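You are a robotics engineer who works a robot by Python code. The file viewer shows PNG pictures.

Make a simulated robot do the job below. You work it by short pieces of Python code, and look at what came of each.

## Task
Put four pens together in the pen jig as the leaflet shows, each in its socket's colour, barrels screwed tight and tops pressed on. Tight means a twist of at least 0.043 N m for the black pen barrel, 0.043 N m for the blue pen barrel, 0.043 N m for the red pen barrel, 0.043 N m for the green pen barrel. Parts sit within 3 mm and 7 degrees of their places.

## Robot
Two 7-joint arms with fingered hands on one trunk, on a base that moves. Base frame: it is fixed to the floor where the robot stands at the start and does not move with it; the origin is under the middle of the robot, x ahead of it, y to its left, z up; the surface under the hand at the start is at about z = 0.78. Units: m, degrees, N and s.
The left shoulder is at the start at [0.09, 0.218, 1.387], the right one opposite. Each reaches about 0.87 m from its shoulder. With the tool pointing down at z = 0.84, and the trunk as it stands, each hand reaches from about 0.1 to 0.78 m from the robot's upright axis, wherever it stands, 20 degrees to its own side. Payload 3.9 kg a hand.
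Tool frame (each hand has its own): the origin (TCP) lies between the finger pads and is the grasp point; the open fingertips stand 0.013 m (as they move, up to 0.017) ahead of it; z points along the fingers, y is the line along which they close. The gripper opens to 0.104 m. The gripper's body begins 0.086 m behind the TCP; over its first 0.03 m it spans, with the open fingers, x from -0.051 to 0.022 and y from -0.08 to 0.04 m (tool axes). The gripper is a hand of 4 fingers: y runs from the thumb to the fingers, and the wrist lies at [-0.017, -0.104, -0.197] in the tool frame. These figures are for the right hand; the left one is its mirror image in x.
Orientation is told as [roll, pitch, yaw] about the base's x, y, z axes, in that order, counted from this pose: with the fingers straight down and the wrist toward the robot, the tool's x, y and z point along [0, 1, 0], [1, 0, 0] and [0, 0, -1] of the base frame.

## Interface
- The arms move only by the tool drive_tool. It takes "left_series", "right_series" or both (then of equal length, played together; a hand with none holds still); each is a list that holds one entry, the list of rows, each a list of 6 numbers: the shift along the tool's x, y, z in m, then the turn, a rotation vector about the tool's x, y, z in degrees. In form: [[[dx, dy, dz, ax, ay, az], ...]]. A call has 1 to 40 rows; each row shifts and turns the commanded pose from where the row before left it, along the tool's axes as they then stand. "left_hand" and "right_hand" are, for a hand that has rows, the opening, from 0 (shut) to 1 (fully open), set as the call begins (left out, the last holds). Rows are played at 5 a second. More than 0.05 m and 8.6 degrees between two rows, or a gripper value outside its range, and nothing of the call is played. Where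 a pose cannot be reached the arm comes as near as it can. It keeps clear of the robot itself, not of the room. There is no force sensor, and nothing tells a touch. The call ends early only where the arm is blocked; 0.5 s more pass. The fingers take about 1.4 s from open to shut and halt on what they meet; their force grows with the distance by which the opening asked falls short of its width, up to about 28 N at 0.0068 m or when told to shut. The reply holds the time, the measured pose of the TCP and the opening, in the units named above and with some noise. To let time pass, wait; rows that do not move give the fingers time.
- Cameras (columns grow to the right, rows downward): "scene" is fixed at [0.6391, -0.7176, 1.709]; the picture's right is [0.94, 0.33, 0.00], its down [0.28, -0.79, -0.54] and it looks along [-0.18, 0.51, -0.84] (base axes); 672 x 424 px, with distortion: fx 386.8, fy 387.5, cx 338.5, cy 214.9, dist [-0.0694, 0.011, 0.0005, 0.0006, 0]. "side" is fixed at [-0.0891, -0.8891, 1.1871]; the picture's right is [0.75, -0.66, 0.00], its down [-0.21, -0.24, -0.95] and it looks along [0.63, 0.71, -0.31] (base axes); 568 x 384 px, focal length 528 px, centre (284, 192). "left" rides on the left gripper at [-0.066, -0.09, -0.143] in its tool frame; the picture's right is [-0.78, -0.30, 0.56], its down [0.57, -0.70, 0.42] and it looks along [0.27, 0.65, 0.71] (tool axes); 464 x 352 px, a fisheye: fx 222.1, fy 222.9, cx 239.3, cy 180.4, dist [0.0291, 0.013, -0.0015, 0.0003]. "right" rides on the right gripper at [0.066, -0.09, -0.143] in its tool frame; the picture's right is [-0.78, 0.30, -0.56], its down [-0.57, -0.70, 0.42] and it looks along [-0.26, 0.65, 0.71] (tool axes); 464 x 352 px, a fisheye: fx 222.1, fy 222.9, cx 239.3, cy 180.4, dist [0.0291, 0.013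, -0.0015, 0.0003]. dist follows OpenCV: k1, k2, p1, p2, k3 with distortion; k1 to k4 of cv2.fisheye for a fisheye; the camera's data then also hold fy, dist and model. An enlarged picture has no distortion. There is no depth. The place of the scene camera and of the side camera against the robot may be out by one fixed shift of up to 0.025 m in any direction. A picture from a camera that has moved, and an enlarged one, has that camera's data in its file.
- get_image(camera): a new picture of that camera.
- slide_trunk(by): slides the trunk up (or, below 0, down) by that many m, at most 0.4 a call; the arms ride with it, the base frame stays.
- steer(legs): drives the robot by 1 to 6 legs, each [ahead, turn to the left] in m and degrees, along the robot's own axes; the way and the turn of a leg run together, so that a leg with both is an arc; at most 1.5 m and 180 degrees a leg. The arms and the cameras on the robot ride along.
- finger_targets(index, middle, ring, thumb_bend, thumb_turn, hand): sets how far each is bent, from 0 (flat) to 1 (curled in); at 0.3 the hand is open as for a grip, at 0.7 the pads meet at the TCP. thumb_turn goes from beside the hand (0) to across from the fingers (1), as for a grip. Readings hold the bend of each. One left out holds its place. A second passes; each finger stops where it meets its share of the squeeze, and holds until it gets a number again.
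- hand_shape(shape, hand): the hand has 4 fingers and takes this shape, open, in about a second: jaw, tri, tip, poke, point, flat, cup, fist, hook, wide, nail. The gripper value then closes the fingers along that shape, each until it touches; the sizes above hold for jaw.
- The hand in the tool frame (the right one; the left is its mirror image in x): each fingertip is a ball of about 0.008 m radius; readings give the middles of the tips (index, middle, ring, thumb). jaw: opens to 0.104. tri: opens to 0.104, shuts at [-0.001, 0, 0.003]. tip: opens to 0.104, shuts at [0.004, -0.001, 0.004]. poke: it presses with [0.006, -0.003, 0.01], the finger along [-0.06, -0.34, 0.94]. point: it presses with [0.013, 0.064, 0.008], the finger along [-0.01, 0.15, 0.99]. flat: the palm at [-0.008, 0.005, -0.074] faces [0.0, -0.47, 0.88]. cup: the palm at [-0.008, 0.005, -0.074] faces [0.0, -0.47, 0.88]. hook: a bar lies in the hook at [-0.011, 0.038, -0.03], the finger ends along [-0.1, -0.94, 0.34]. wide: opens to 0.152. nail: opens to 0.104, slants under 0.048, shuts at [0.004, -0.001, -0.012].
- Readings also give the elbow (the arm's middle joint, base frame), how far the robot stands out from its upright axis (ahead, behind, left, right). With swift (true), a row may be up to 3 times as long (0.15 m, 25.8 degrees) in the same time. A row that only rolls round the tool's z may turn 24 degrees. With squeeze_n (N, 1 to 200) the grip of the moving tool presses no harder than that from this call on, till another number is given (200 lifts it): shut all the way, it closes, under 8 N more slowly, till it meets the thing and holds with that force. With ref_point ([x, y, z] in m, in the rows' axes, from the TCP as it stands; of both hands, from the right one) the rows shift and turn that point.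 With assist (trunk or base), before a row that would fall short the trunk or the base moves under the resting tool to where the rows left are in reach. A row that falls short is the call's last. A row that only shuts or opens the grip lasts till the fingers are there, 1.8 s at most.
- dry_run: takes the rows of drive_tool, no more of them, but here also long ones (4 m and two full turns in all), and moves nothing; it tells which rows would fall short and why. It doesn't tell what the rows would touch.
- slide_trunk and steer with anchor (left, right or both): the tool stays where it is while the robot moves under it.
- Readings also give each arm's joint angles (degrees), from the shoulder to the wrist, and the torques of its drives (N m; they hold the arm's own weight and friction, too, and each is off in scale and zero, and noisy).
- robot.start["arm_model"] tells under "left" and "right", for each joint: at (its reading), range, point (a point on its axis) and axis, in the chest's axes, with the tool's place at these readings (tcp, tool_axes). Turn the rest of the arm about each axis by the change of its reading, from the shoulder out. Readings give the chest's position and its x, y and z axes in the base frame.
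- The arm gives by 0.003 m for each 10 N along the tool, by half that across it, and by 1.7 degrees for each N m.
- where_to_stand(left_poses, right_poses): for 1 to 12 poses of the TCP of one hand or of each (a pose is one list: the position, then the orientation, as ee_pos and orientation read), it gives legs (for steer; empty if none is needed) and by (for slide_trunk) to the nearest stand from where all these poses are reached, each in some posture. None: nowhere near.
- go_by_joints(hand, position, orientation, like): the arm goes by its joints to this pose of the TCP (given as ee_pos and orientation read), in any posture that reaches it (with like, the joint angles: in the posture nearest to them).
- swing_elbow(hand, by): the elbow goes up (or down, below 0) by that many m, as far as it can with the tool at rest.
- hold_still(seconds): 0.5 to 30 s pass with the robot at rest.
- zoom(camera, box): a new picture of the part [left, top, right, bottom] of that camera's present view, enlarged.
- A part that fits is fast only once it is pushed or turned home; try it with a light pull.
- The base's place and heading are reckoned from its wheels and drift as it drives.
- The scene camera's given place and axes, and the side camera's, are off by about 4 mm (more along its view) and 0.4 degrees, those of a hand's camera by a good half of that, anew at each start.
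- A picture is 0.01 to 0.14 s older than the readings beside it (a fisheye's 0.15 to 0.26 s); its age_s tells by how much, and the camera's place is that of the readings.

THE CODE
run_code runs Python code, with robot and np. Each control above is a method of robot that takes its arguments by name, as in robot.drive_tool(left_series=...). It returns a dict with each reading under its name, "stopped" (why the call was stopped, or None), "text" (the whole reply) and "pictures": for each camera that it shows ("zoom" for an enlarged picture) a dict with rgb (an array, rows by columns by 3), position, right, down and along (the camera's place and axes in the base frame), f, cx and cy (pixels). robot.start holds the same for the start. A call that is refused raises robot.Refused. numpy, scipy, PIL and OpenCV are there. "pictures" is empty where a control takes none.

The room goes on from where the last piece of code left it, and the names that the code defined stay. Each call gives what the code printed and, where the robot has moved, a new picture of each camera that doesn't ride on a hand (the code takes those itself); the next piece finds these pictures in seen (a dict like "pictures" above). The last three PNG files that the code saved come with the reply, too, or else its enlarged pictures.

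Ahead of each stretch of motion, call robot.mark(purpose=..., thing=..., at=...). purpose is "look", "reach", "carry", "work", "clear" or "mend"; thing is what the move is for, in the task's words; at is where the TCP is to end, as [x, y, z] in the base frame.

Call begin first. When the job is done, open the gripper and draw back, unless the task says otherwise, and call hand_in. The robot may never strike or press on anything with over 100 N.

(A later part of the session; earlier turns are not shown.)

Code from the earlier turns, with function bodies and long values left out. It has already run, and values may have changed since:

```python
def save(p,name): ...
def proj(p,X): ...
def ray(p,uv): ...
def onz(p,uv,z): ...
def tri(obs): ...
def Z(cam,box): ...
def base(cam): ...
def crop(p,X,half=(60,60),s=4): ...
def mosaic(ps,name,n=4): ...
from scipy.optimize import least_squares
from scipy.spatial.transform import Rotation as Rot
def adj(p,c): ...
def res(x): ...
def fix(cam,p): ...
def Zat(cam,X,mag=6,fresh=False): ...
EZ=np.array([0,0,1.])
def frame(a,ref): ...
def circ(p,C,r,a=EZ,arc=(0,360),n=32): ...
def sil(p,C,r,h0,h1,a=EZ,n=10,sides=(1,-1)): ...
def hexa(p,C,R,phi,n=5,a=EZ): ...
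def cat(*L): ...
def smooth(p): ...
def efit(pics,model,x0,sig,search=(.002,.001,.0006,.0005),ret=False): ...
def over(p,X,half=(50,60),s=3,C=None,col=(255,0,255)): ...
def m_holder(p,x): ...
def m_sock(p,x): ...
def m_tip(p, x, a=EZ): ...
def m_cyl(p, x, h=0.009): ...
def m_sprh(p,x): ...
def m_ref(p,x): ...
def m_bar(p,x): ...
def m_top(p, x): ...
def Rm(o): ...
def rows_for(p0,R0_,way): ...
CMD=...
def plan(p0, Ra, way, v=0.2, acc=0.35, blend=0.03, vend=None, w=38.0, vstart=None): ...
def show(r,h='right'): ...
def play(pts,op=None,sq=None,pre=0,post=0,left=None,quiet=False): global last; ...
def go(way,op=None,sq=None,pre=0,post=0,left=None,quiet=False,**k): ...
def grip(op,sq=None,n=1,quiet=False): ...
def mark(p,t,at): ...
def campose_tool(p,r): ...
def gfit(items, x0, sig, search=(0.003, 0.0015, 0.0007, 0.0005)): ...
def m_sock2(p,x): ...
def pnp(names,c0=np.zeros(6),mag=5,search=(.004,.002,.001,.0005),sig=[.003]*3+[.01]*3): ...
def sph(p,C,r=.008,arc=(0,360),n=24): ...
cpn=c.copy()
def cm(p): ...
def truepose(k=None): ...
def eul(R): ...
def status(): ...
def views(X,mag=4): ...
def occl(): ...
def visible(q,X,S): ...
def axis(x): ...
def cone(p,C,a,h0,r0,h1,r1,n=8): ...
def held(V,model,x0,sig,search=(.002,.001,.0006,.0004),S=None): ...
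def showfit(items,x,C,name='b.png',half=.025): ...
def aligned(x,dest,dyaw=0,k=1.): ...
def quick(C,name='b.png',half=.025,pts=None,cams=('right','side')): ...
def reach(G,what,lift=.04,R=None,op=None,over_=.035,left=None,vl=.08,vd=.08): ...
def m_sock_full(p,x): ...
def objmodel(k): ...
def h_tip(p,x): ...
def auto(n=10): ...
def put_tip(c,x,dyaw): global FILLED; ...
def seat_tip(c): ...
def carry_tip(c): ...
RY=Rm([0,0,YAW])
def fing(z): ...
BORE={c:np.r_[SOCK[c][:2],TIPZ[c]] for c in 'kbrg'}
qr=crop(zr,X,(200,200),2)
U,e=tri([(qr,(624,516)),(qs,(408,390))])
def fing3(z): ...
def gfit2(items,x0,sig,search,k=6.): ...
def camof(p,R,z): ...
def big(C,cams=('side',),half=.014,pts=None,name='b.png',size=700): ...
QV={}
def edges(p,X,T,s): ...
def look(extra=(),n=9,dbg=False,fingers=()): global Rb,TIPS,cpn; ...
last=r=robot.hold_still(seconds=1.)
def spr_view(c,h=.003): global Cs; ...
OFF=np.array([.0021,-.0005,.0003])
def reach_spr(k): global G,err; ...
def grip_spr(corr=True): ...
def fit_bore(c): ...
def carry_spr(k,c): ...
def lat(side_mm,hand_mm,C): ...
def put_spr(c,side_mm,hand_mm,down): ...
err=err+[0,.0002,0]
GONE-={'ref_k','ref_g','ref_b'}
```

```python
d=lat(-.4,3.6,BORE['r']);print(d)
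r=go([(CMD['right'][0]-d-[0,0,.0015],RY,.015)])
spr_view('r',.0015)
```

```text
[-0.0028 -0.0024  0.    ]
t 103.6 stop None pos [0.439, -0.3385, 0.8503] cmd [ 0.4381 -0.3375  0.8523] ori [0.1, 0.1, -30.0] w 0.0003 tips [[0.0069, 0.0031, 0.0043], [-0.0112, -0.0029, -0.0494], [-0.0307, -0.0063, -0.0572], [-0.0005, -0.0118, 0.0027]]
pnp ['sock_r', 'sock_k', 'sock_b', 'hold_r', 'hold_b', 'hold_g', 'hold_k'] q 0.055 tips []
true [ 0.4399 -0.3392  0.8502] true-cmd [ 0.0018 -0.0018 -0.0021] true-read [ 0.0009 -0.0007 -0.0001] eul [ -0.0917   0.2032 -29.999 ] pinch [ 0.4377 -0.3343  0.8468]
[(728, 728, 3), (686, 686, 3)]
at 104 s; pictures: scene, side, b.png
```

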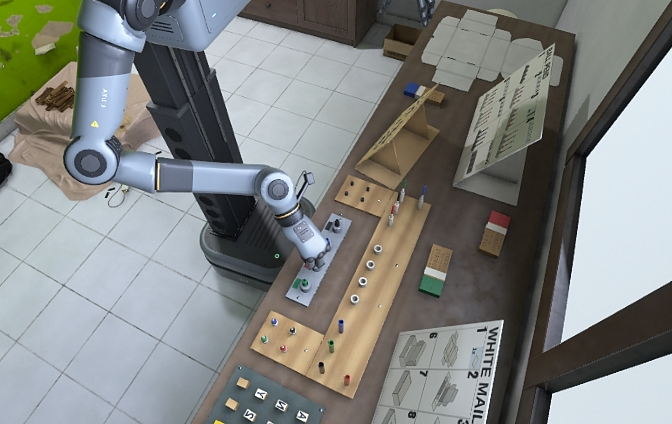

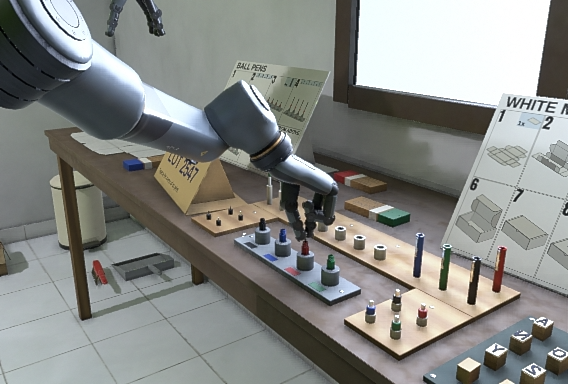

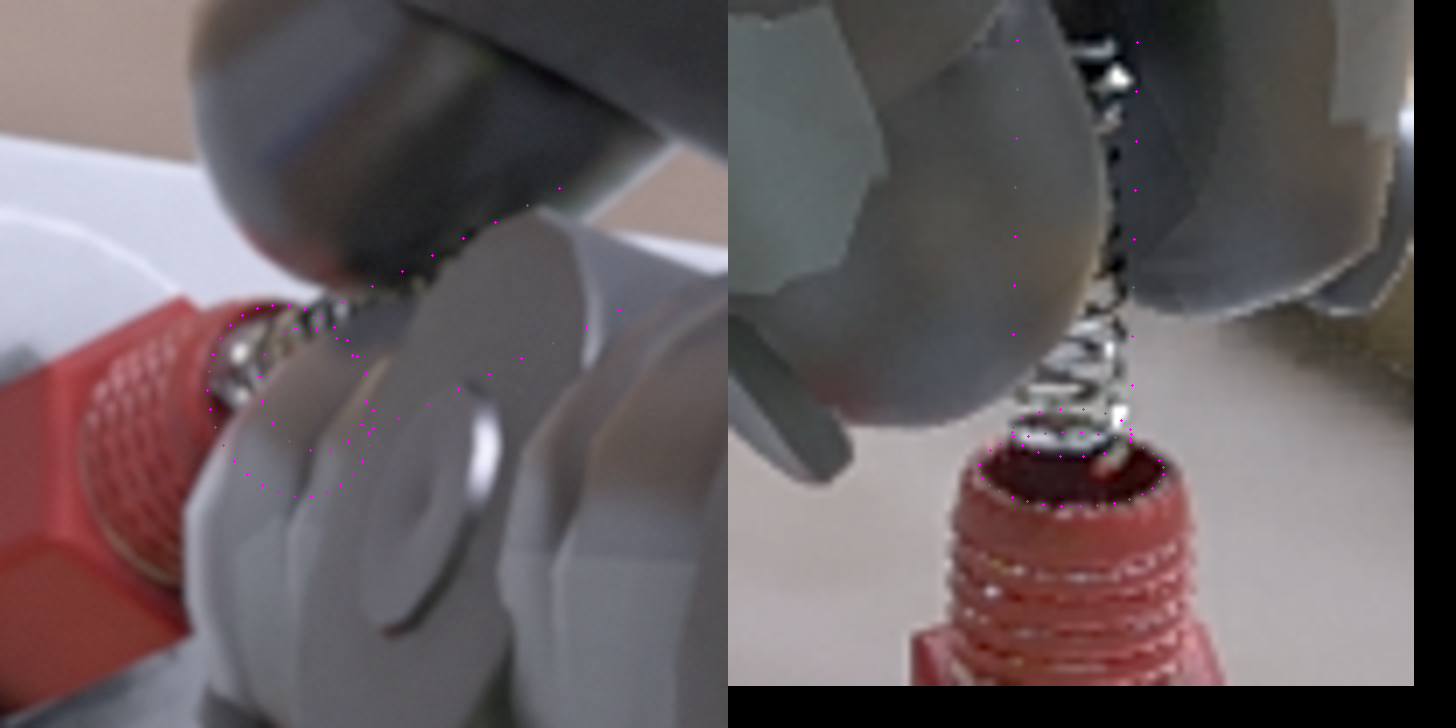

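```python
put_spr('r',0,-.6,.0042)
```

```text
[0.0004 0.0005 0.    ]
t 104.5 stop None pos [0.4383, -0.3375, 0.8469] cmd [ 0.4377 -0.3379  0.8481] ori [0.1, 0.1, -30.0] w 0.0003 tips [[0.0069, 0.0031, 0.0043], [-0.0112, -0.0029, -0.0494], [-0.0307, -0.0063, -0.0572], [-0.0005, -0.0118, 0.0027]]
[(546, 546, 3), (490, 490, 3)]
at 105 s; pictures: scene, side, a.png
```

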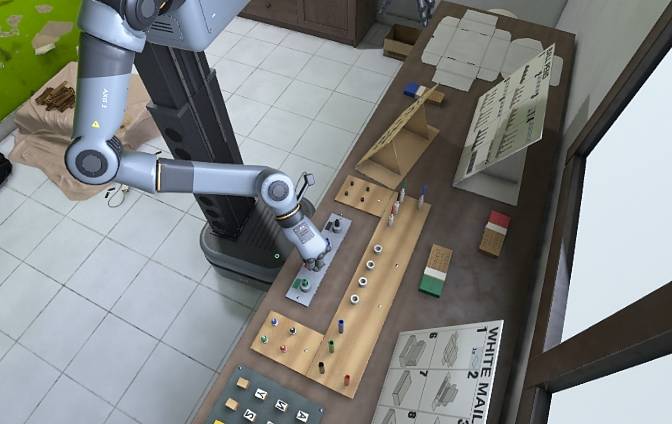

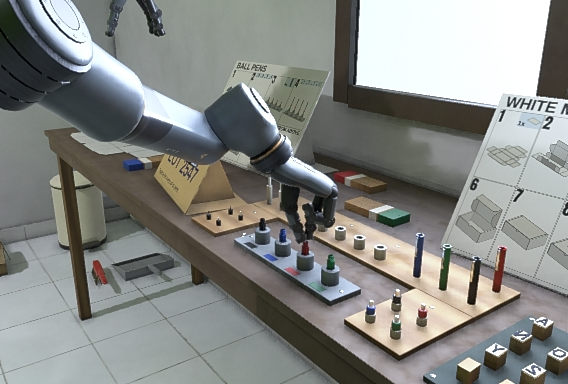

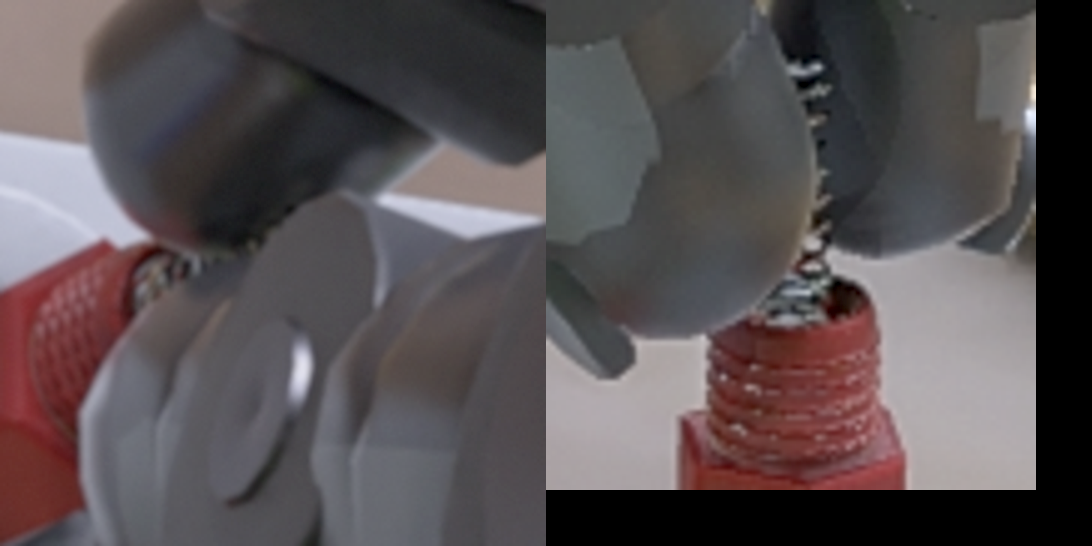

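```python
r=go([(CMD['right'][0]-[0,0,.0013],RY,.012)])
mark('clear','spring for the red pen',CMD['right'][0])
r=grip(.17)
big(BORE['r']+[0,0,.003],cams=('right','side'),half=.013,size=500,name='a.png')
look(['sock_r']);status()
ims=[]
for c in 'kb':
    z=adj(Zat('right',BORE[c],6),cpn);q=crop(z,BORE[c],(60,60),5);q['rgb']=(255*(q['rgb']/255)**.6).astype(np.uint8);ims.append(q)
mosaic(ims,'b.png')
```

```text
t 105.1 stop None pos [0.439, -0.338, 0.844] cmd [ 0.4377 -0.3379  0.8468] ori [0.1, 0.1, -30.0] w 0.0003 tips [[0.0069, 0.0031, 0.0043], [-0.0112, -0.0029, -0.0494], [-0.0307, -0.0063, -0.0572], [-0.0005, -0.0118, 0.0027]]
t 106.6 stop None pos [0.4389, -0.338, 0.844] cmd [ 0.4377 -0.3379  0.8468] ori [0.1, 0.1, -30.0] w 0.0203 tips [[0.008, 0.0161, 0.0039], [-0.0116, -0.0031, -0.0463], [-0.0293, -0.0067, -0.0537], [0.0004, -0.0177, 0.0032]]
[(546, 546, 3), (490, 490, 3)]
pnp ['sock_r', 'sock_k', 'sock_b', 'hold_r', 'hold_b', 'hold_g', 'hold_k'] q 0.064 tips []
true [ 0.4403 -0.3385  0.8442] true-cmd [ 0.0026 -0.0006 -0.0026] true-read [ 0.0014 -0.0005  0.0002] eul [ -0.0822   0.1929 -29.9993] pinch [ 0.4417 -0.3345  0.8406]
at 107 s; pictures: scene, side, a.png, b.png
```

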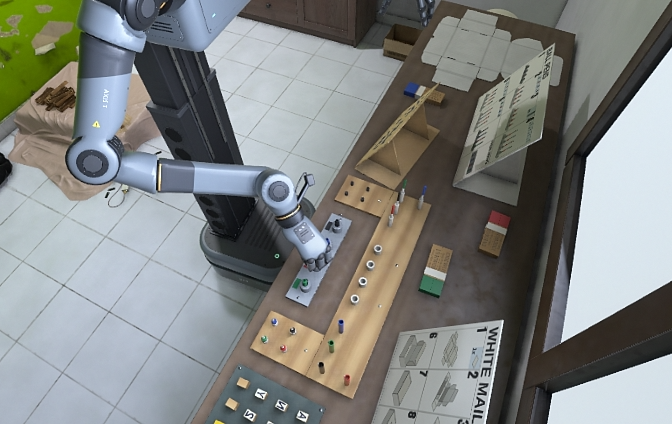

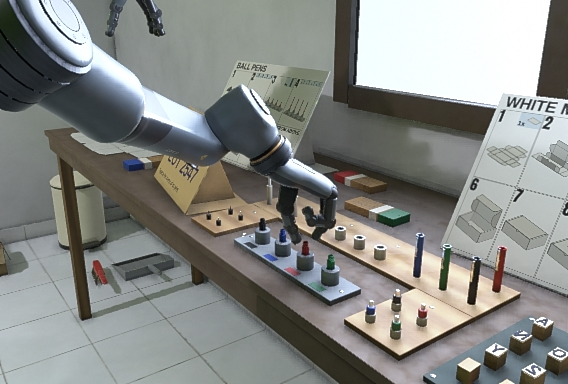

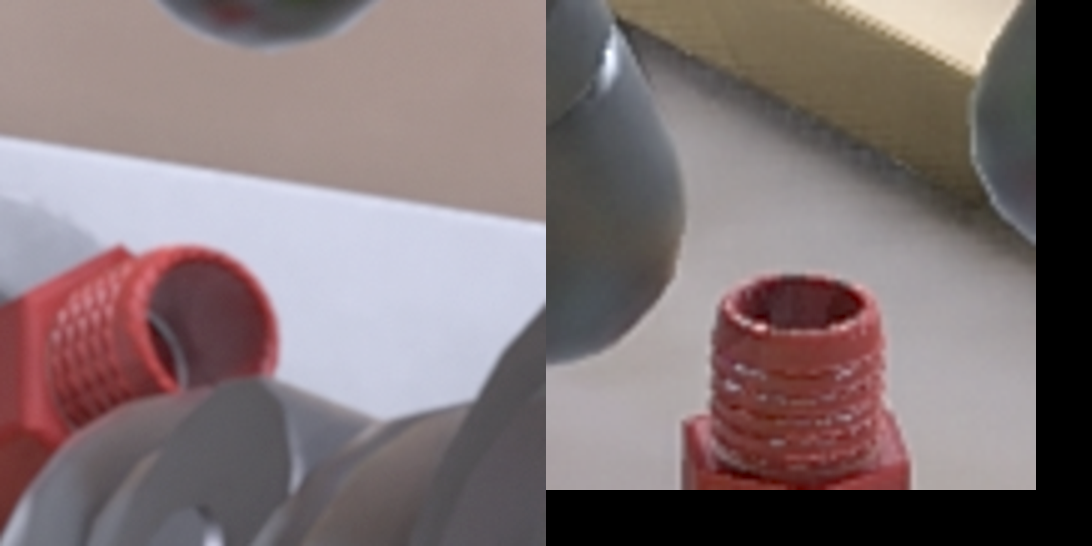

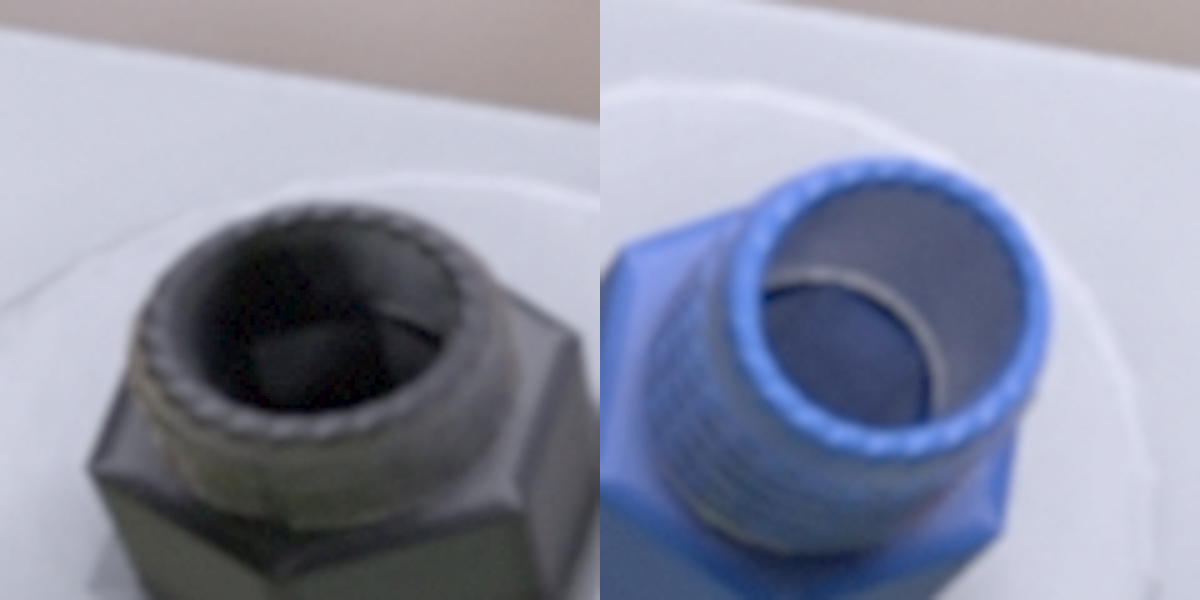

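```python
p0,Rc=CMD['right']
for tgt in([.441,-.168,.86],):
    way=[(p0+[0,0,.05],Rc)]+[(p0+[0,0,.05]+(np.array(tgt)-p0-[0,0,.05])*k/8,Rm([0,0,-30+195*k/8])) for k in range(1,9)]+[(np.array([.441,-.168,.78]),Rm([0,0,165]))]
    r=robot.dry_run(right_series=[rows_for(p0,Rc,way)]);print(r['text'])
print(last['right_joint angles'],last['right_elbow'])
AM=robot.start['arm_model']
def fk(q,h='right'):
    m=AM[h];T=np.eye(4);pts=[]
    for i in range(7):
        a=np.array(m['axis'][i]);pt=np.array(m['point'][i]);Rr=Rot.from_rotvec(a/np.linalg.norm(a)*np.radians(q[i]-m['at'][i])).as_matrix()
        pts.append(T[:3,:3]@pt+T[:3,3]);M=np.eye(4);M[:3,:3]=Rr;M[:3,3]=pt-Rr@pt;T=T@M
    c=np.array(last['chest position'])
    return T[:3,:3]@m['tcp']+T[:3,3]+c,T[:3,:3]@np.array(m['tool_axes']).T,np.array(pts)+c
def ik(p,R,q0,h='right'):
    lo,hi=np.array(AM[h]['range']).T;q0=np.clip(q0,lo+1.1,hi-1.1)
    def f(q):
        a,b,_=fk(q,h);return np.r_[(a-p)*1000,np.degrees(Rot.from_matrix(b@R.T).as_rotvec())*3,(q-q0)*.02]
    s=least_squares(f,q0,bounds=(lo+1,hi-1));return s.x,np.abs(s.fun[:6]).max()
q=np.array(last['right_joint angles'])
for pp,RR in way:
    q,e=ik(pp,RR,q);print(q.round(0),round(e,1),fk(q)[2][[3,5]].round(2).tolist())
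```

```text
every row is in reach
right fingertips at the last pose, as now bent (base frame): [[0.424, -0.172, 0.775], [0.448, -0.159, 0.825], [0.456, -0.141, 0.833], [0.459, -0.173, 0.776]]
[-12.5, 45.1, -32.8, 103.8, -9.0, -55.8, 81.1] [0.0323, -0.414, 1.1573]
[-14.  49. -29. 114.  -4. -62.  79.] 0.0 [[0.03, -0.43, 1.17], [0.34, -0.3, 1.09]]
[-13.  60. -34. 114.   3. -44.  65.] 0.0 [[0.04, -0.46, 1.21], [0.33, -0.32, 1.09]]
[ -4.  71. -45. 113.  15. -27.  48.] 0.0 [[0.08, -0.49, 1.25], [0.35, -0.34, 1.08]]
[ 22.  80. -73. 111.  37. -12.  23.] 0.0 [[0.15, -0.5, 1.31], [0.37, -0.36, 1.08]]
[ 22.  73. -60. 108.  91. -29. -47.] 0.0 [[0.16, -0.49, 1.28], [0.41, -0.36, 1.07]]
[ 27.  65. -58.  99. 102. -48. -74.] 0.0 [[0.19, -0.46, 1.26], [0.46, -0.34, 1.07]]
[ 34.  57. -61.  91. 103. -64. -92.] 0.0 [[0.23, -0.43, 1.24], [0.5, -0.3, 1.07]]
[  41.   48.  -66.   84.  100.  -77. -108.] 0.0 [[0.26, -0.4, 1.23], [0.53, -0.24, 1.06]]
[  47.   40.  -72.   79.   96.  -87. -123.] 0.0 [[0.29, -0.36, 1.23], [0.55, -0.18, 1.06]]
[  45.   27.  -75.   57.   93.  -82. -133.] 0.0 [[0.29, -0.3, 1.19], [0.55, -0.18, 0.98]]
at 107 s; pictures: scene, side
```

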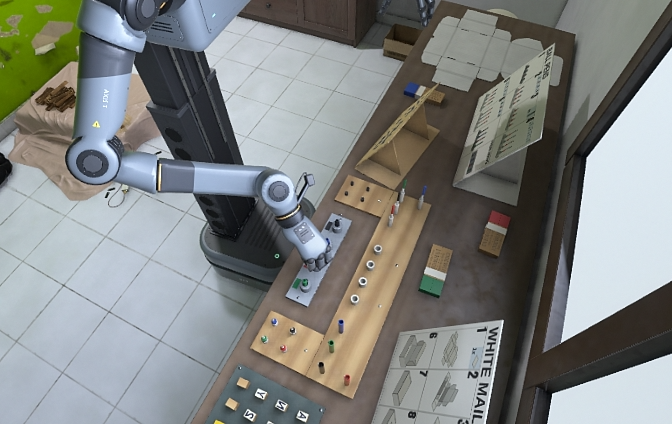

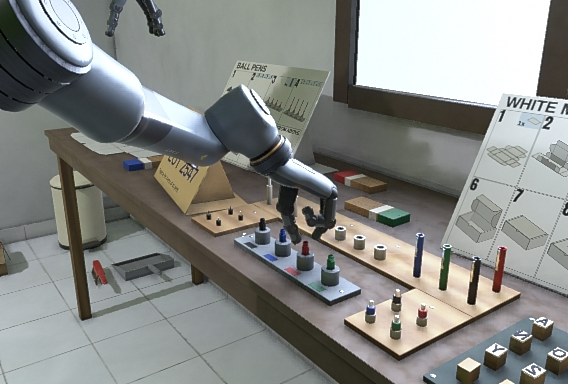

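```python
R165=Rm([0,0,165]);p0,Rc=CMD['right'];tgt=np.array([.441,-.168,.845])-R165@[.004,-.001,0]*1-OFF*[1,1,0]
mark('mend','fallen spring',tgt-[0,0,.06])
a=p0+[0,0,.045];b=tgt+[0,0,.04]
r=go([(p0+[0,0,.015],Rc,.06),(a,Rm([0,0,-20])),((a+b)/2,Rm([0,0,70])),(b,Rm([0,0,160])),(tgt,R165,.08)],blend=.02,v=.15,w=40)
print(r['right_joint angles'])
r=robot.hand_shape(shape='nail',hand='right');show(r)
r=grip(.12,2);print(r['right_bend'])
look(dbg=True);p,R=status()
big(p+R@[.004,0,-.008],cams=('right','side'),half=.028,size=700,pts=fing)
```

```text
t 113.1 stop None pos [0.4405, -0.1628, 0.8436] cmd [ 0.439  -0.1634  0.845 ] ori [0.0, -0.3, 165.1] w 0.0194 tips [[0.008, 0.0161, 0.0039], [-0.0116, -0.0031, -0.0463], [-0.0293, -0.0067, -0.0537], [0.0001, -0.0165, 0.0027]]
[55.4, 38.6, -86.2, 75.2, 106.1, -78.1, -125.5]
t 114.0 stop None pos [0.4408, -0.1629, 0.8438] cmd [ 0.439  -0.1634  0.845 ] ori [0.0, -0.2, 165.0] w 0.0904 tips [[0.0116, 0.0569, 0.0026], [-0.0116, -0.0031, -0.0463], [-0.0293, -0.0067, -0.0537], [0.0009, -0.058, 0.0012]]
t 116.6 stop None pos [0.4408, -0.1629, 0.8438] cmd [ 0.439  -0.1634  0.845 ] ori [0.0, -0.2, 165.0] w 0.0139 tips [[0.008, 0.0115, -0.0127], [-0.0113, -0.0031, -0.0477], [-0.0301, -0.007, -0.055], [0.0011, -0.017, -0.013]]
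[0.74, 0.93, 0.96, 0.5, 1.0]
pnp ['sock_b', 'sock_k', 'sock_r', 'spr4', 'spr3'] q 0.066 tips []
true [ 0.4419 -0.1629  0.8449] true-cmd [ 0.0029  0.0005 -0.0001] true-read [ 0.0011 -0.      0.0011] eul [ -0.0203  -0.2671 165.1023] pinch [ 0.4434 -0.168   0.8578]
[(848, 848, 3), (736, 736, 3)]
at 117 s; pictures: scene, side, a.png, b.png
```

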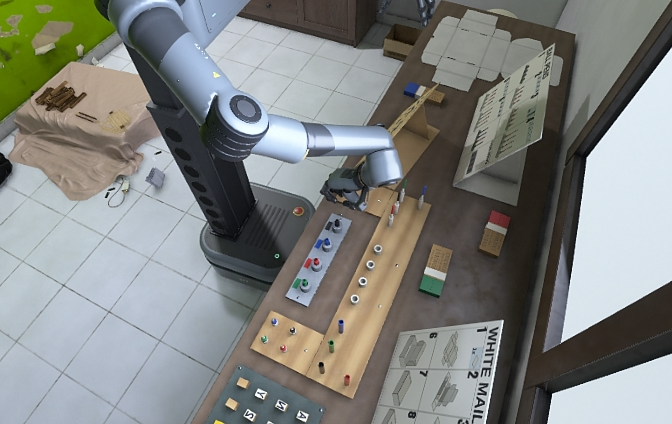

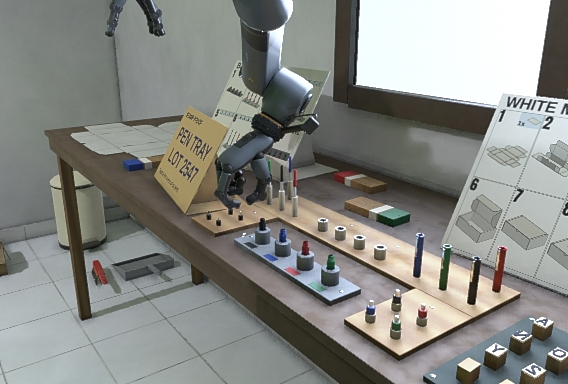

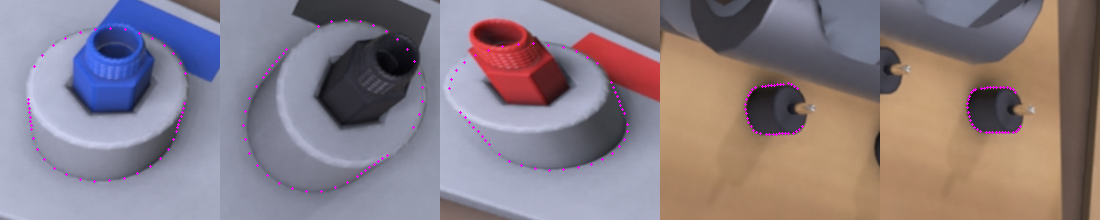

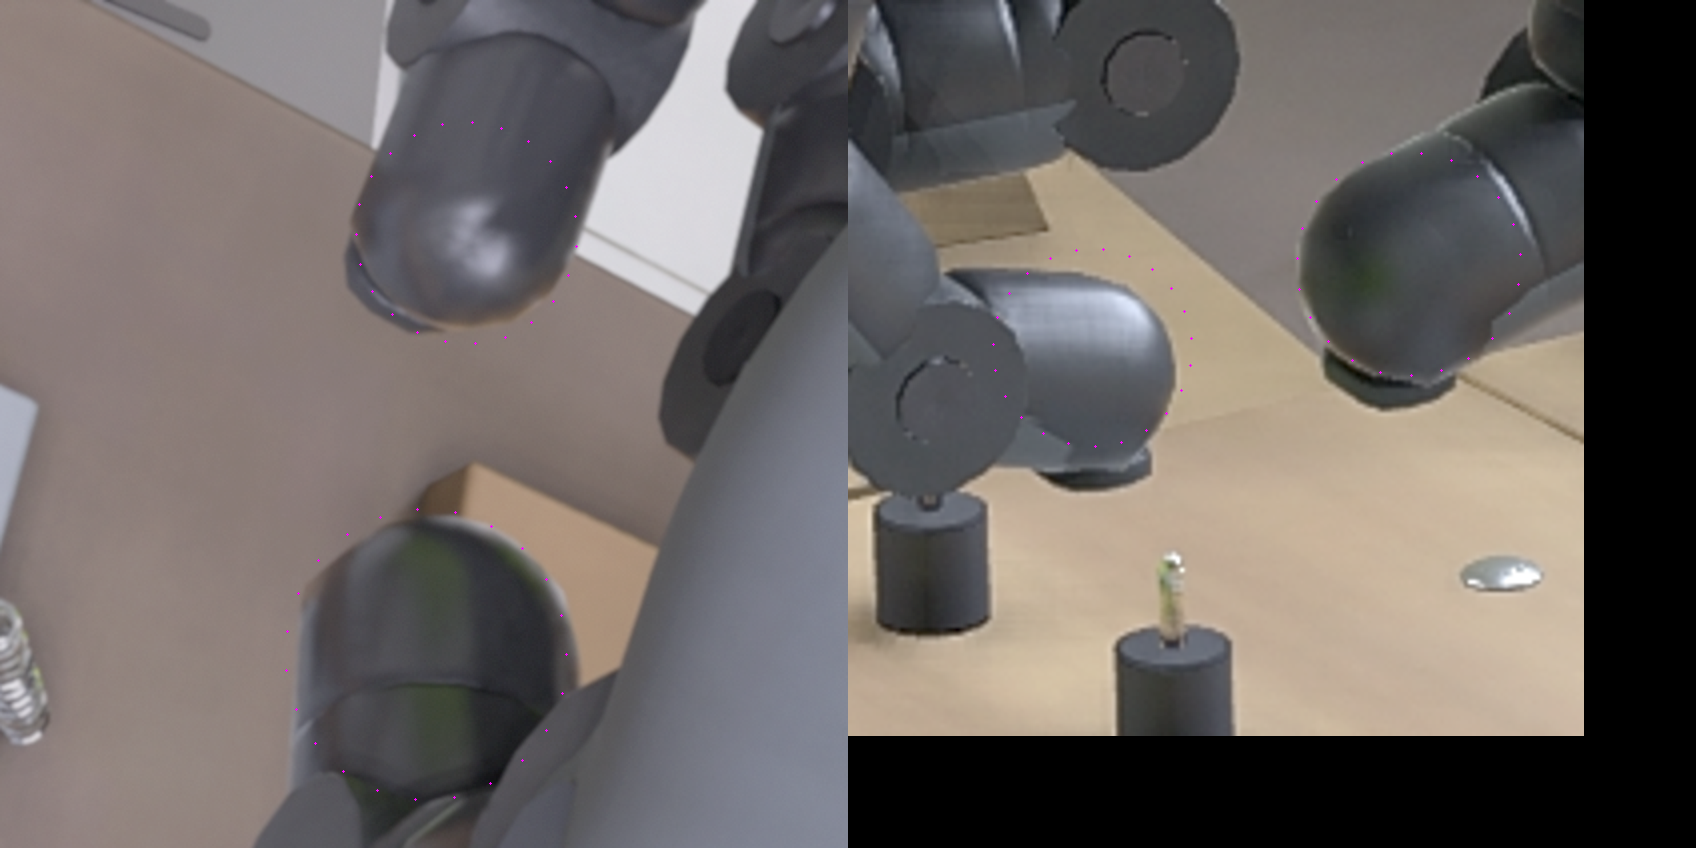

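```python
Cm=np.array([.442,-.1655,.788])
big(Cm,cams=('right','side'),half=.018,size=760,name='a.png',pts=lambda q:cat(circ(q,U,.00225,a=U-[.443,-.161,.781],n=16),circ(q,np.array([.443,-.161,.781]),.00225,a=U-[.443,-.161,.781],n=16),(np.linspace([.4181,-.168,.79],[.4794,-.174,.79],40),np.zeros((40,3))))[0])
```

```text
[(808, 808, 3), (812, 812, 3)]
at 117 s; pictures: a.png
```

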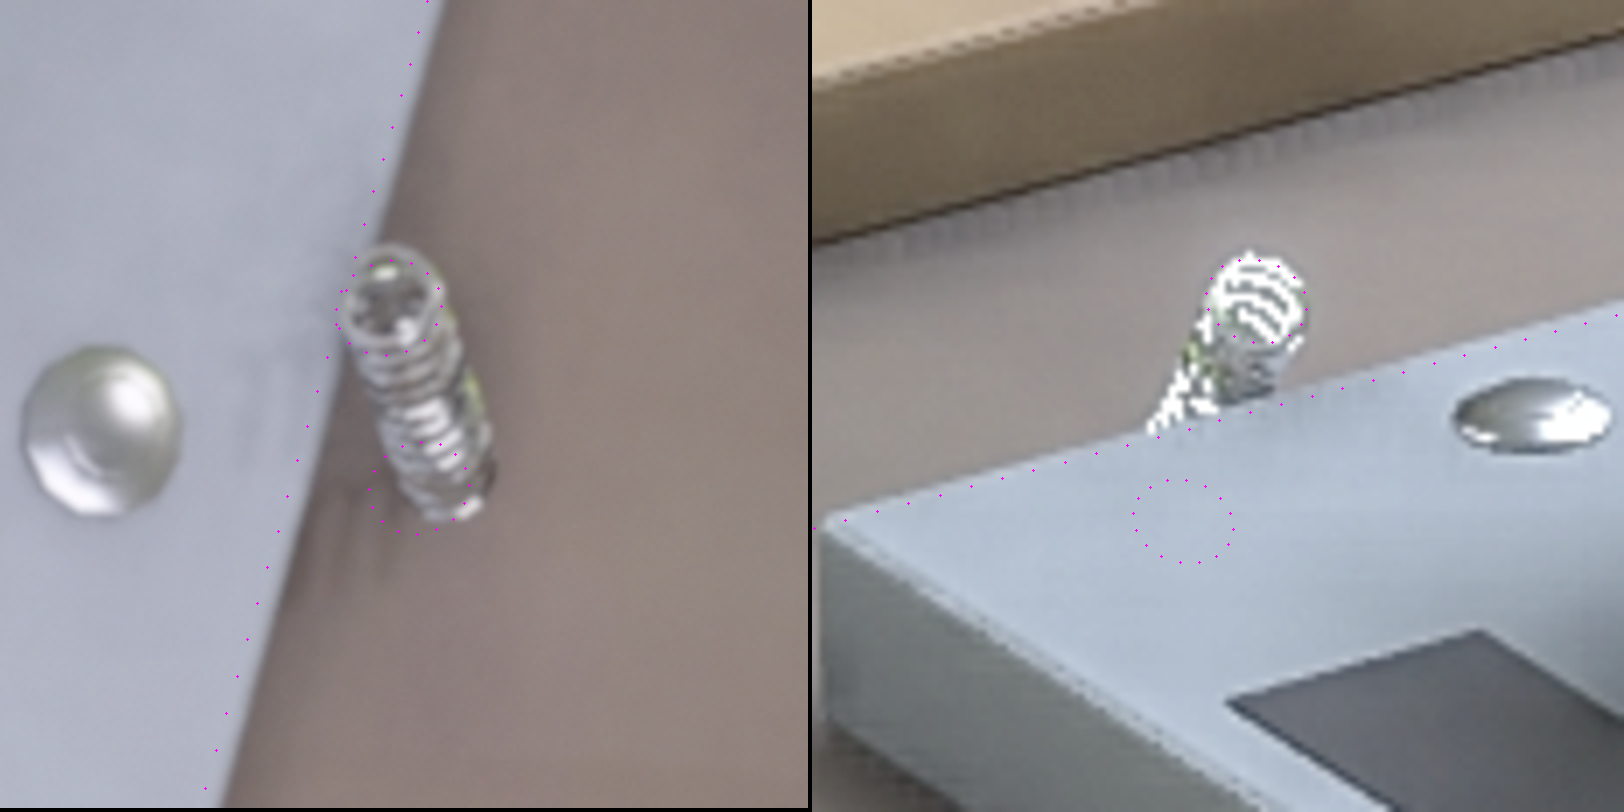

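```python
q=QV['right']
U,e=tri([(qr,(624,516)),(QV['side'],(1258-812,300)),(q,(392,298))]);print(U,e)
Lw,e=tri([(qr,(514,520)),(q,(447,475))]);print(Lw,e)
u=U-Lw;print(np.linalg.norm(u));u/=np.linalg.norm(u);print(np.degrees(np.arcsin(u[2])),np.degrees(np.arctan2(u[1],u[0])))
E1,E2=onz(q,(447,2),.7897),onz(q,(222,803),.7897);print(E1,E2)
ed=(E2-E1)/np.linalg.norm(E2-E1);en=np.cross(EZ,ed);print(ed,en,(U-E1)@en,(Lw-E1)@en)
for yaw in(150,155,160,165):
  for z in(.789,.790,.791):
    Rr=Rm([0,0,yaw]);d=Rr@np.array([.007,.0175,0]);d/=np.linalg.norm(d);half=.0093
    # centre as near to the wall as the two tips allow
    lim=max(.0076-half*.95*(d@en),.0086+half*1.05*(d@en))
    P=E1+en*lim;P[2]=z
    n=np.cross(d,u);n/=np.linalg.norm(n)
    t=np.linalg.lstsq(np.c_[u,-ed,n],P-Lw,rcond=None)[0]
    P=P+ed*t[1];print(yaw,z,P,'along',t[0].round(4),'e',t[2].round(4),'skew',np.degrees(np.arcsin(d@u)).round(1))
```

```text
[ 0.4405 -0.1701  0.7953] [0.00016150600518701914, 0.00018814325072873662, 0.0002309188581345858]
[ 0.4427 -0.1604  0.7827] [0.00011090688631502262, 0.00011090688631515004]
0.016056465366733514
51.98566598411484 -102.92103845484787
[ 0.4239 -0.1676  0.7897] [ 0.4609 -0.1712  0.7897]
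[ 0.9952 -0.0983  0.    ] [ 0.0983  0.9952 -0.    ] -0.0008737101801934789 0.008935086982210674
150 0.789 [ 0.4425 -0.1603  0.789 ] along 0.005 e 0.004 skew 2.9
150 0.79 [ 0.4425 -0.1603  0.79  ] along 0.0057 e 0.0046 skew 2.9
150 0.791 [ 0.4424 -0.1603  0.791 ] along 0.0065 e 0.0052 skew 2.9
155 0.789 [ 0.4421 -0.1611  0.789 ] along 0.0055 e 0.0033 skew 6.0
155 0.79 [ 0.442  -0.1611  0.79  ] along 0.0063 e 0.0039 skew 6.0
155 0.791 [ 0.442  -0.1611  0.791 ] along 0.0071 e 0.0045 skew 6.0
160 0.789 [ 0.4419 -0.1605  0.789 ] along 0.0052 e 0.0038 skew 9.0
160 0.79 [ 0.4418 -0.1605  0.79  ] along 0.006 e 0.0044 skew 9.0
160 0.791 [ 0.4417 -0.1605  0.791 ] along 0.0068 e 0.005 skew 9.0
165 0.789 [ 0.4417 -0.1598  0.789 ] along 0.0047 e 0.0044 skew 12.0
165 0.79 [ 0.4415 -0.1597  0.79  ] along 0.0055 e 0.005 skew 12.0
165 0.791 [ 0.4413 -0.1597  0.791 ] along 0.0063 e 0.0056 skew 12.0
at 117 s; pictures: none, as the robot has not moved
```

```python
R155=Rm([0,0,155]);PG=np.array([.4421,-.1610,.790]);PIN=np.array([.0035,-.0008,.0037])
OFF=np.array([.0026,.0003,0.]);tgt=PG-R155@PIN-OFF
mark('mend','fallen spring',tgt)
r=robot.hand_shape(shape='tip',hand='right')
r=go([(tgt+[0,.002,.04],R155,.06),(tgt+[0,.002,.012],R155,.04)],op=.11,pre=4,blend=.01)
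look(['sock_k','sock_b'],dbg=True,fingers=(0,3));p,R=status();print('err',p+R@PIN-PG)
big(p+R@PIN-[0,0,.005],cams=('right','side'),half=.025,size=700,pts=fing)
```

```text
t 121.8 stop None pos [0.442, -0.1568, 0.8042] cmd [ 0.4403 -0.1558  0.8057] ori [0.1, -0.2, 154.9] w 0.013 tips [[0.0079, 0.013, 0.0043], [-0.0114, -0.0046, -0.0456], [-0.0299, -0.0064, -0.054], [-0.0002, -0.014, 0.0027]]
pnp ['sock_k', 'sock_b'] q 0.081 tips [[0.0078, 0.0131, 0.0041], [-0.0001, -0.0141, 0.0029]]
true [ 0.4432 -0.1569  0.8053] true-cmd [ 0.003  -0.0011 -0.0004] true-read [ 0.0012 -0.0001  0.0011] eul [  0.2306  -0.2401 154.898 ] pinch [ 0.442  -0.1606  0.8018]
err [0.0004 0.0006 0.0116]
[(696, 696, 3), (640, 640, 3)]
at 122 s; pictures: scene, side, a.png, b.png
```

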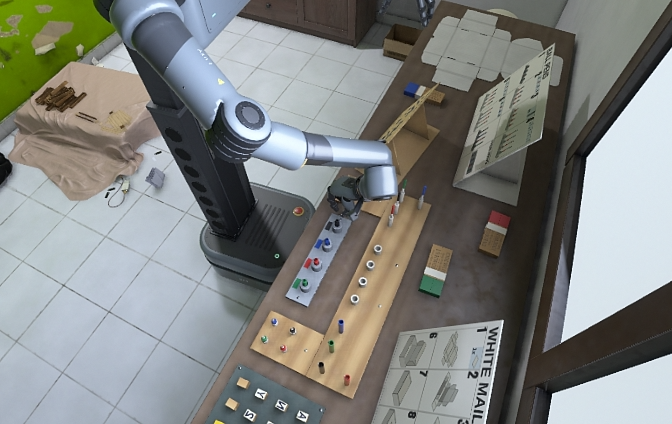

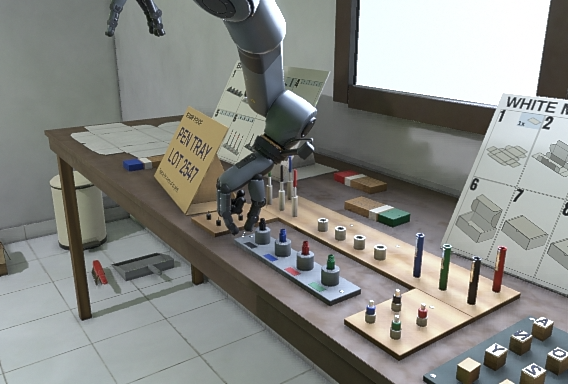

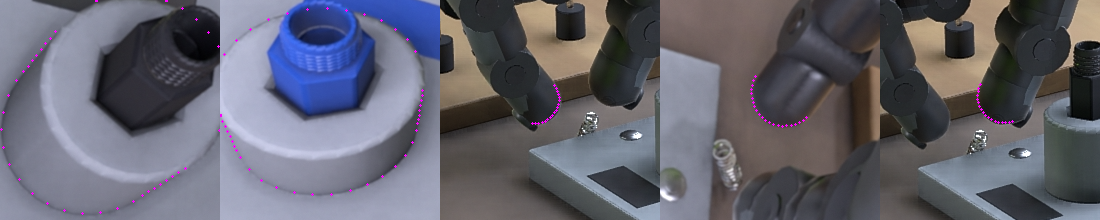

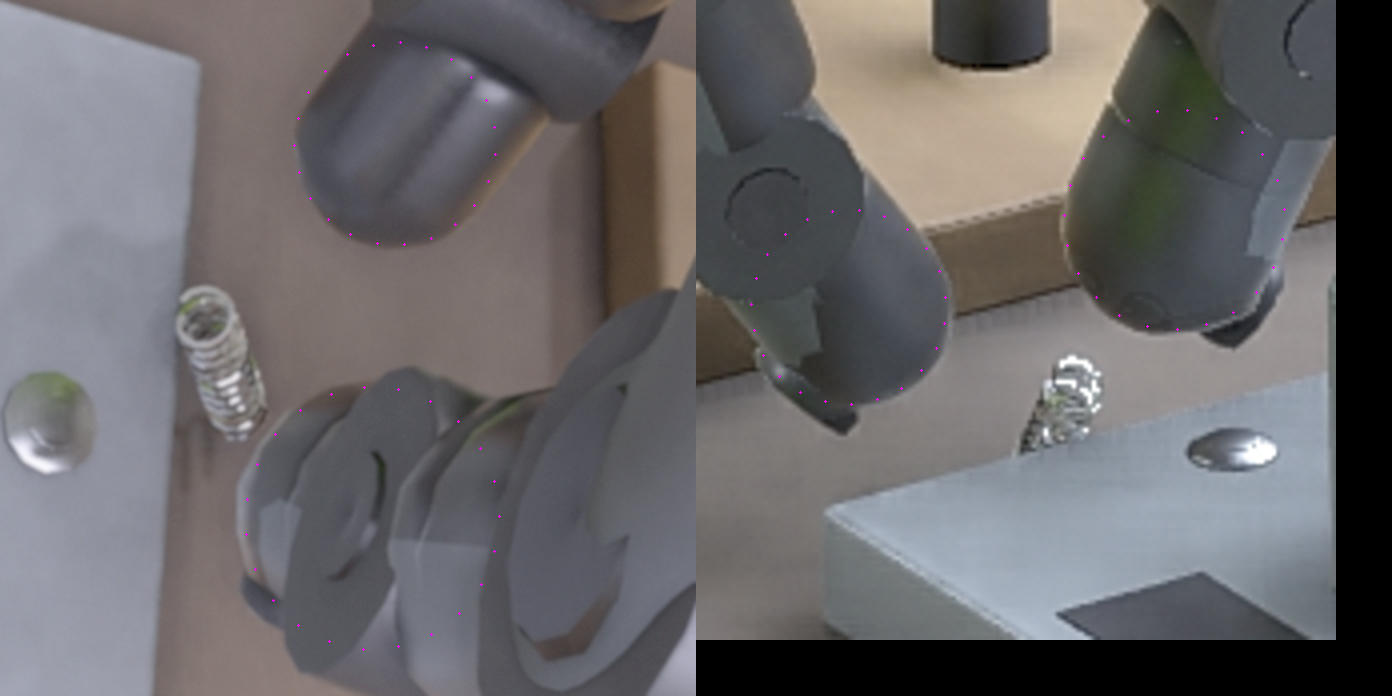

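```python
r=go([(CMD['right'][0]+[-.0004,.0003,-.0112],R155,.015)],op=.07)
look(['sock_k','sock_b'],fingers=(0,));p,R=status();print('err',p+R@PIN-PG)
big(PG,cams=('right','side'),half=.02,size=700,pts=fing)
```

```text
t 122.9 stop None pos [0.4399, -0.1547, 0.793] cmd [ 0.4399 -0.1555  0.7945] ori [0.1, -0.2, 155.0] w 0.0085 tips [[0.0078, 0.0091, 0.0041], [-0.0112, -0.0023, -0.0462], [-0.0299, -0.0064, -0.054], [0.0005, -0.012, 0.0022]]
pnp ['sock_k', 'sock_b'] q 0.063 tips [[0.0076, 0.0092, 0.0039]]
true [ 0.4425 -0.1556  0.7955] true-cmd [ 0.0027 -0.0001  0.001 ] true-read [ 0.0026 -0.0009  0.0025] eul [  0.2205  -0.2349 155.0303] pinch [ 0.442  -0.1598  0.7925]
err [-0.0004  0.0019  0.0018]
[(572, 572, 3), (640, 640, 3)]
at 123 s; pictures: scene, side, b.png
```

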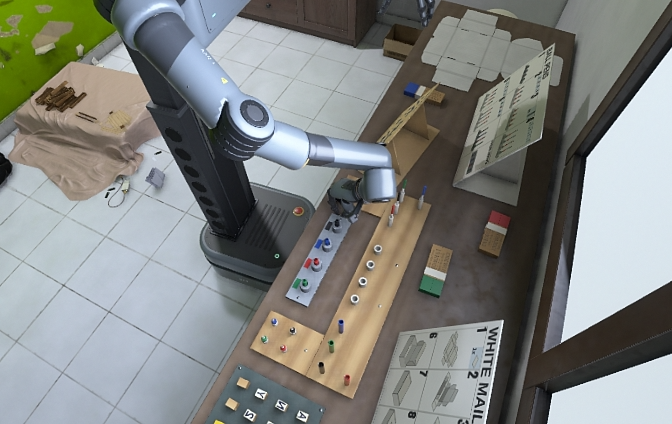

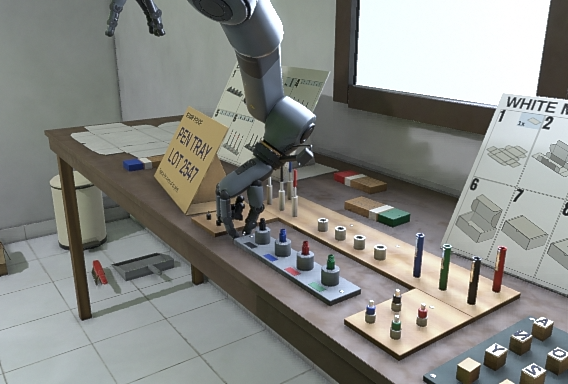

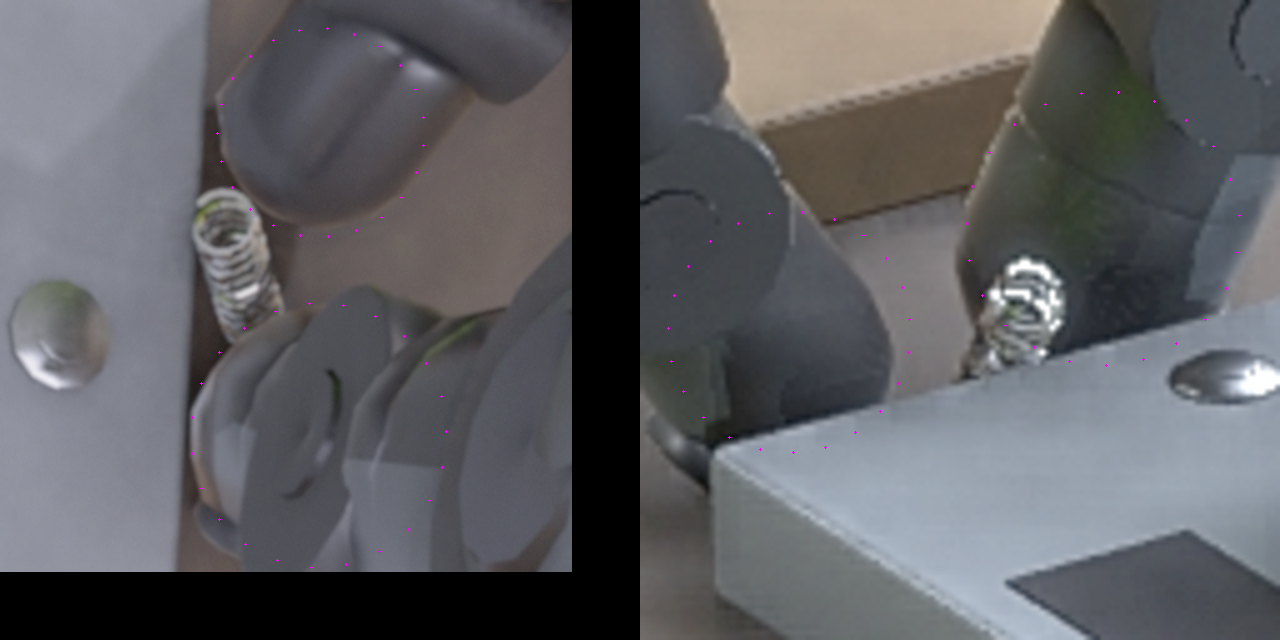

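```python
r=go([(CMD['right'][0]+[.001,-.0018,-.0002],R155,.01)])
look(['sock_k','sock_b']);p,R=status();print('err',p+R@PIN-PG)
big(PG,cams=('right','side'),half=.02,size=700,pts=fing)
```

```text
t 123.8 stop None pos [0.4412, -0.1578, 0.7943] cmd [ 0.4409 -0.1573  0.7943] ori [0.1, -0.2, 155.0] w 0.0075 tips [[0.0085, 0.0116, 0.0045], [-0.0112, -0.0023, -0.0462], [-0.0299, -0.0064, -0.054], [-0.0003, -0.0131, 0.0028]]
pnp ['sock_k', 'sock_b'] q 0.082 tips []
true [ 0.4431 -0.1578  0.794 ] true-cmd [ 0.0023 -0.0005 -0.0003] true-read [ 0.0019 -0.     -0.0003] eul [  0.2006  -0.2396 155.0063] pinch [ 0.4421 -0.1619  0.7903]
err [ 0.0003 -0.0003  0.0003]
[(572, 572, 3), (640, 640, 3)]
at 124 s; pictures: scene, side, b.png
```

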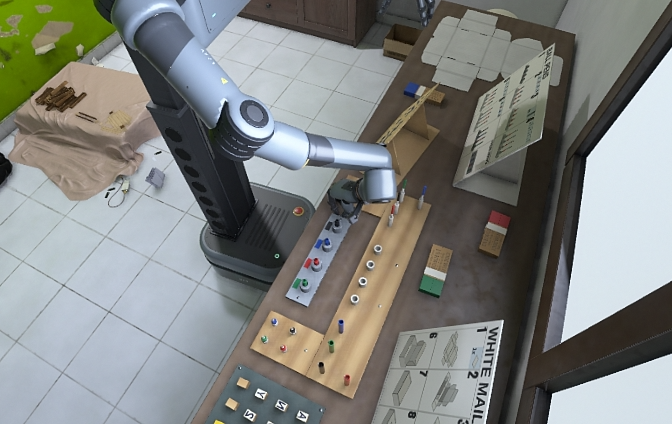

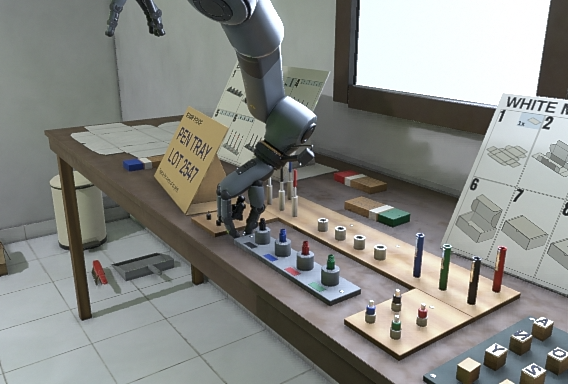

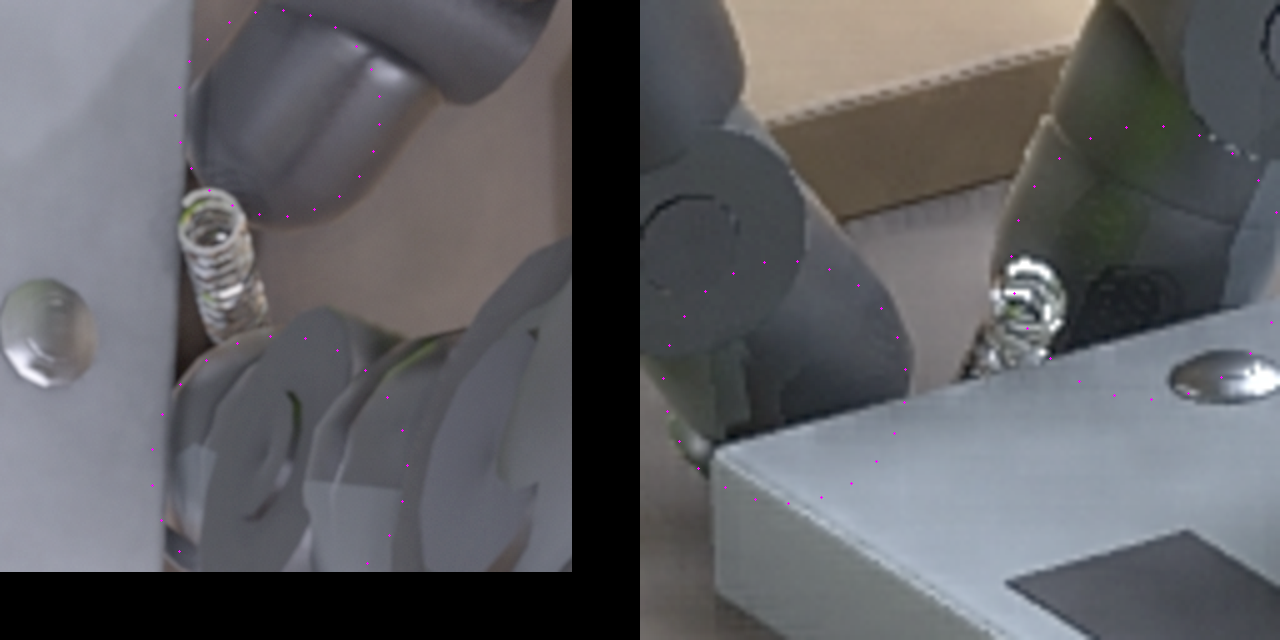

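```python
r=grip(.015,2,n=7);print(r['right_bend'])
big(PG,cams=('right','side'),half=.016,size=700)
```

```text
t 125.5 stop None pos [0.4414, -0.1582, 0.794] cmd [ 0.4409 -0.1573  0.7943] ori [0.1, -0.2, 155.0] w 0.0 tips [[0.0071, 0.0072, 0.0044], [-0.0106, -0.0026, -0.0497], [-0.0297, -0.0071, -0.0566], [-0.0003, -0.0065, 0.0027]]
[0.7, 0.95, 0.97, 0.7, 1.0]
[(684, 684, 3), (714, 714, 3)]
at 126 s; pictures: scene, side, b.png
```

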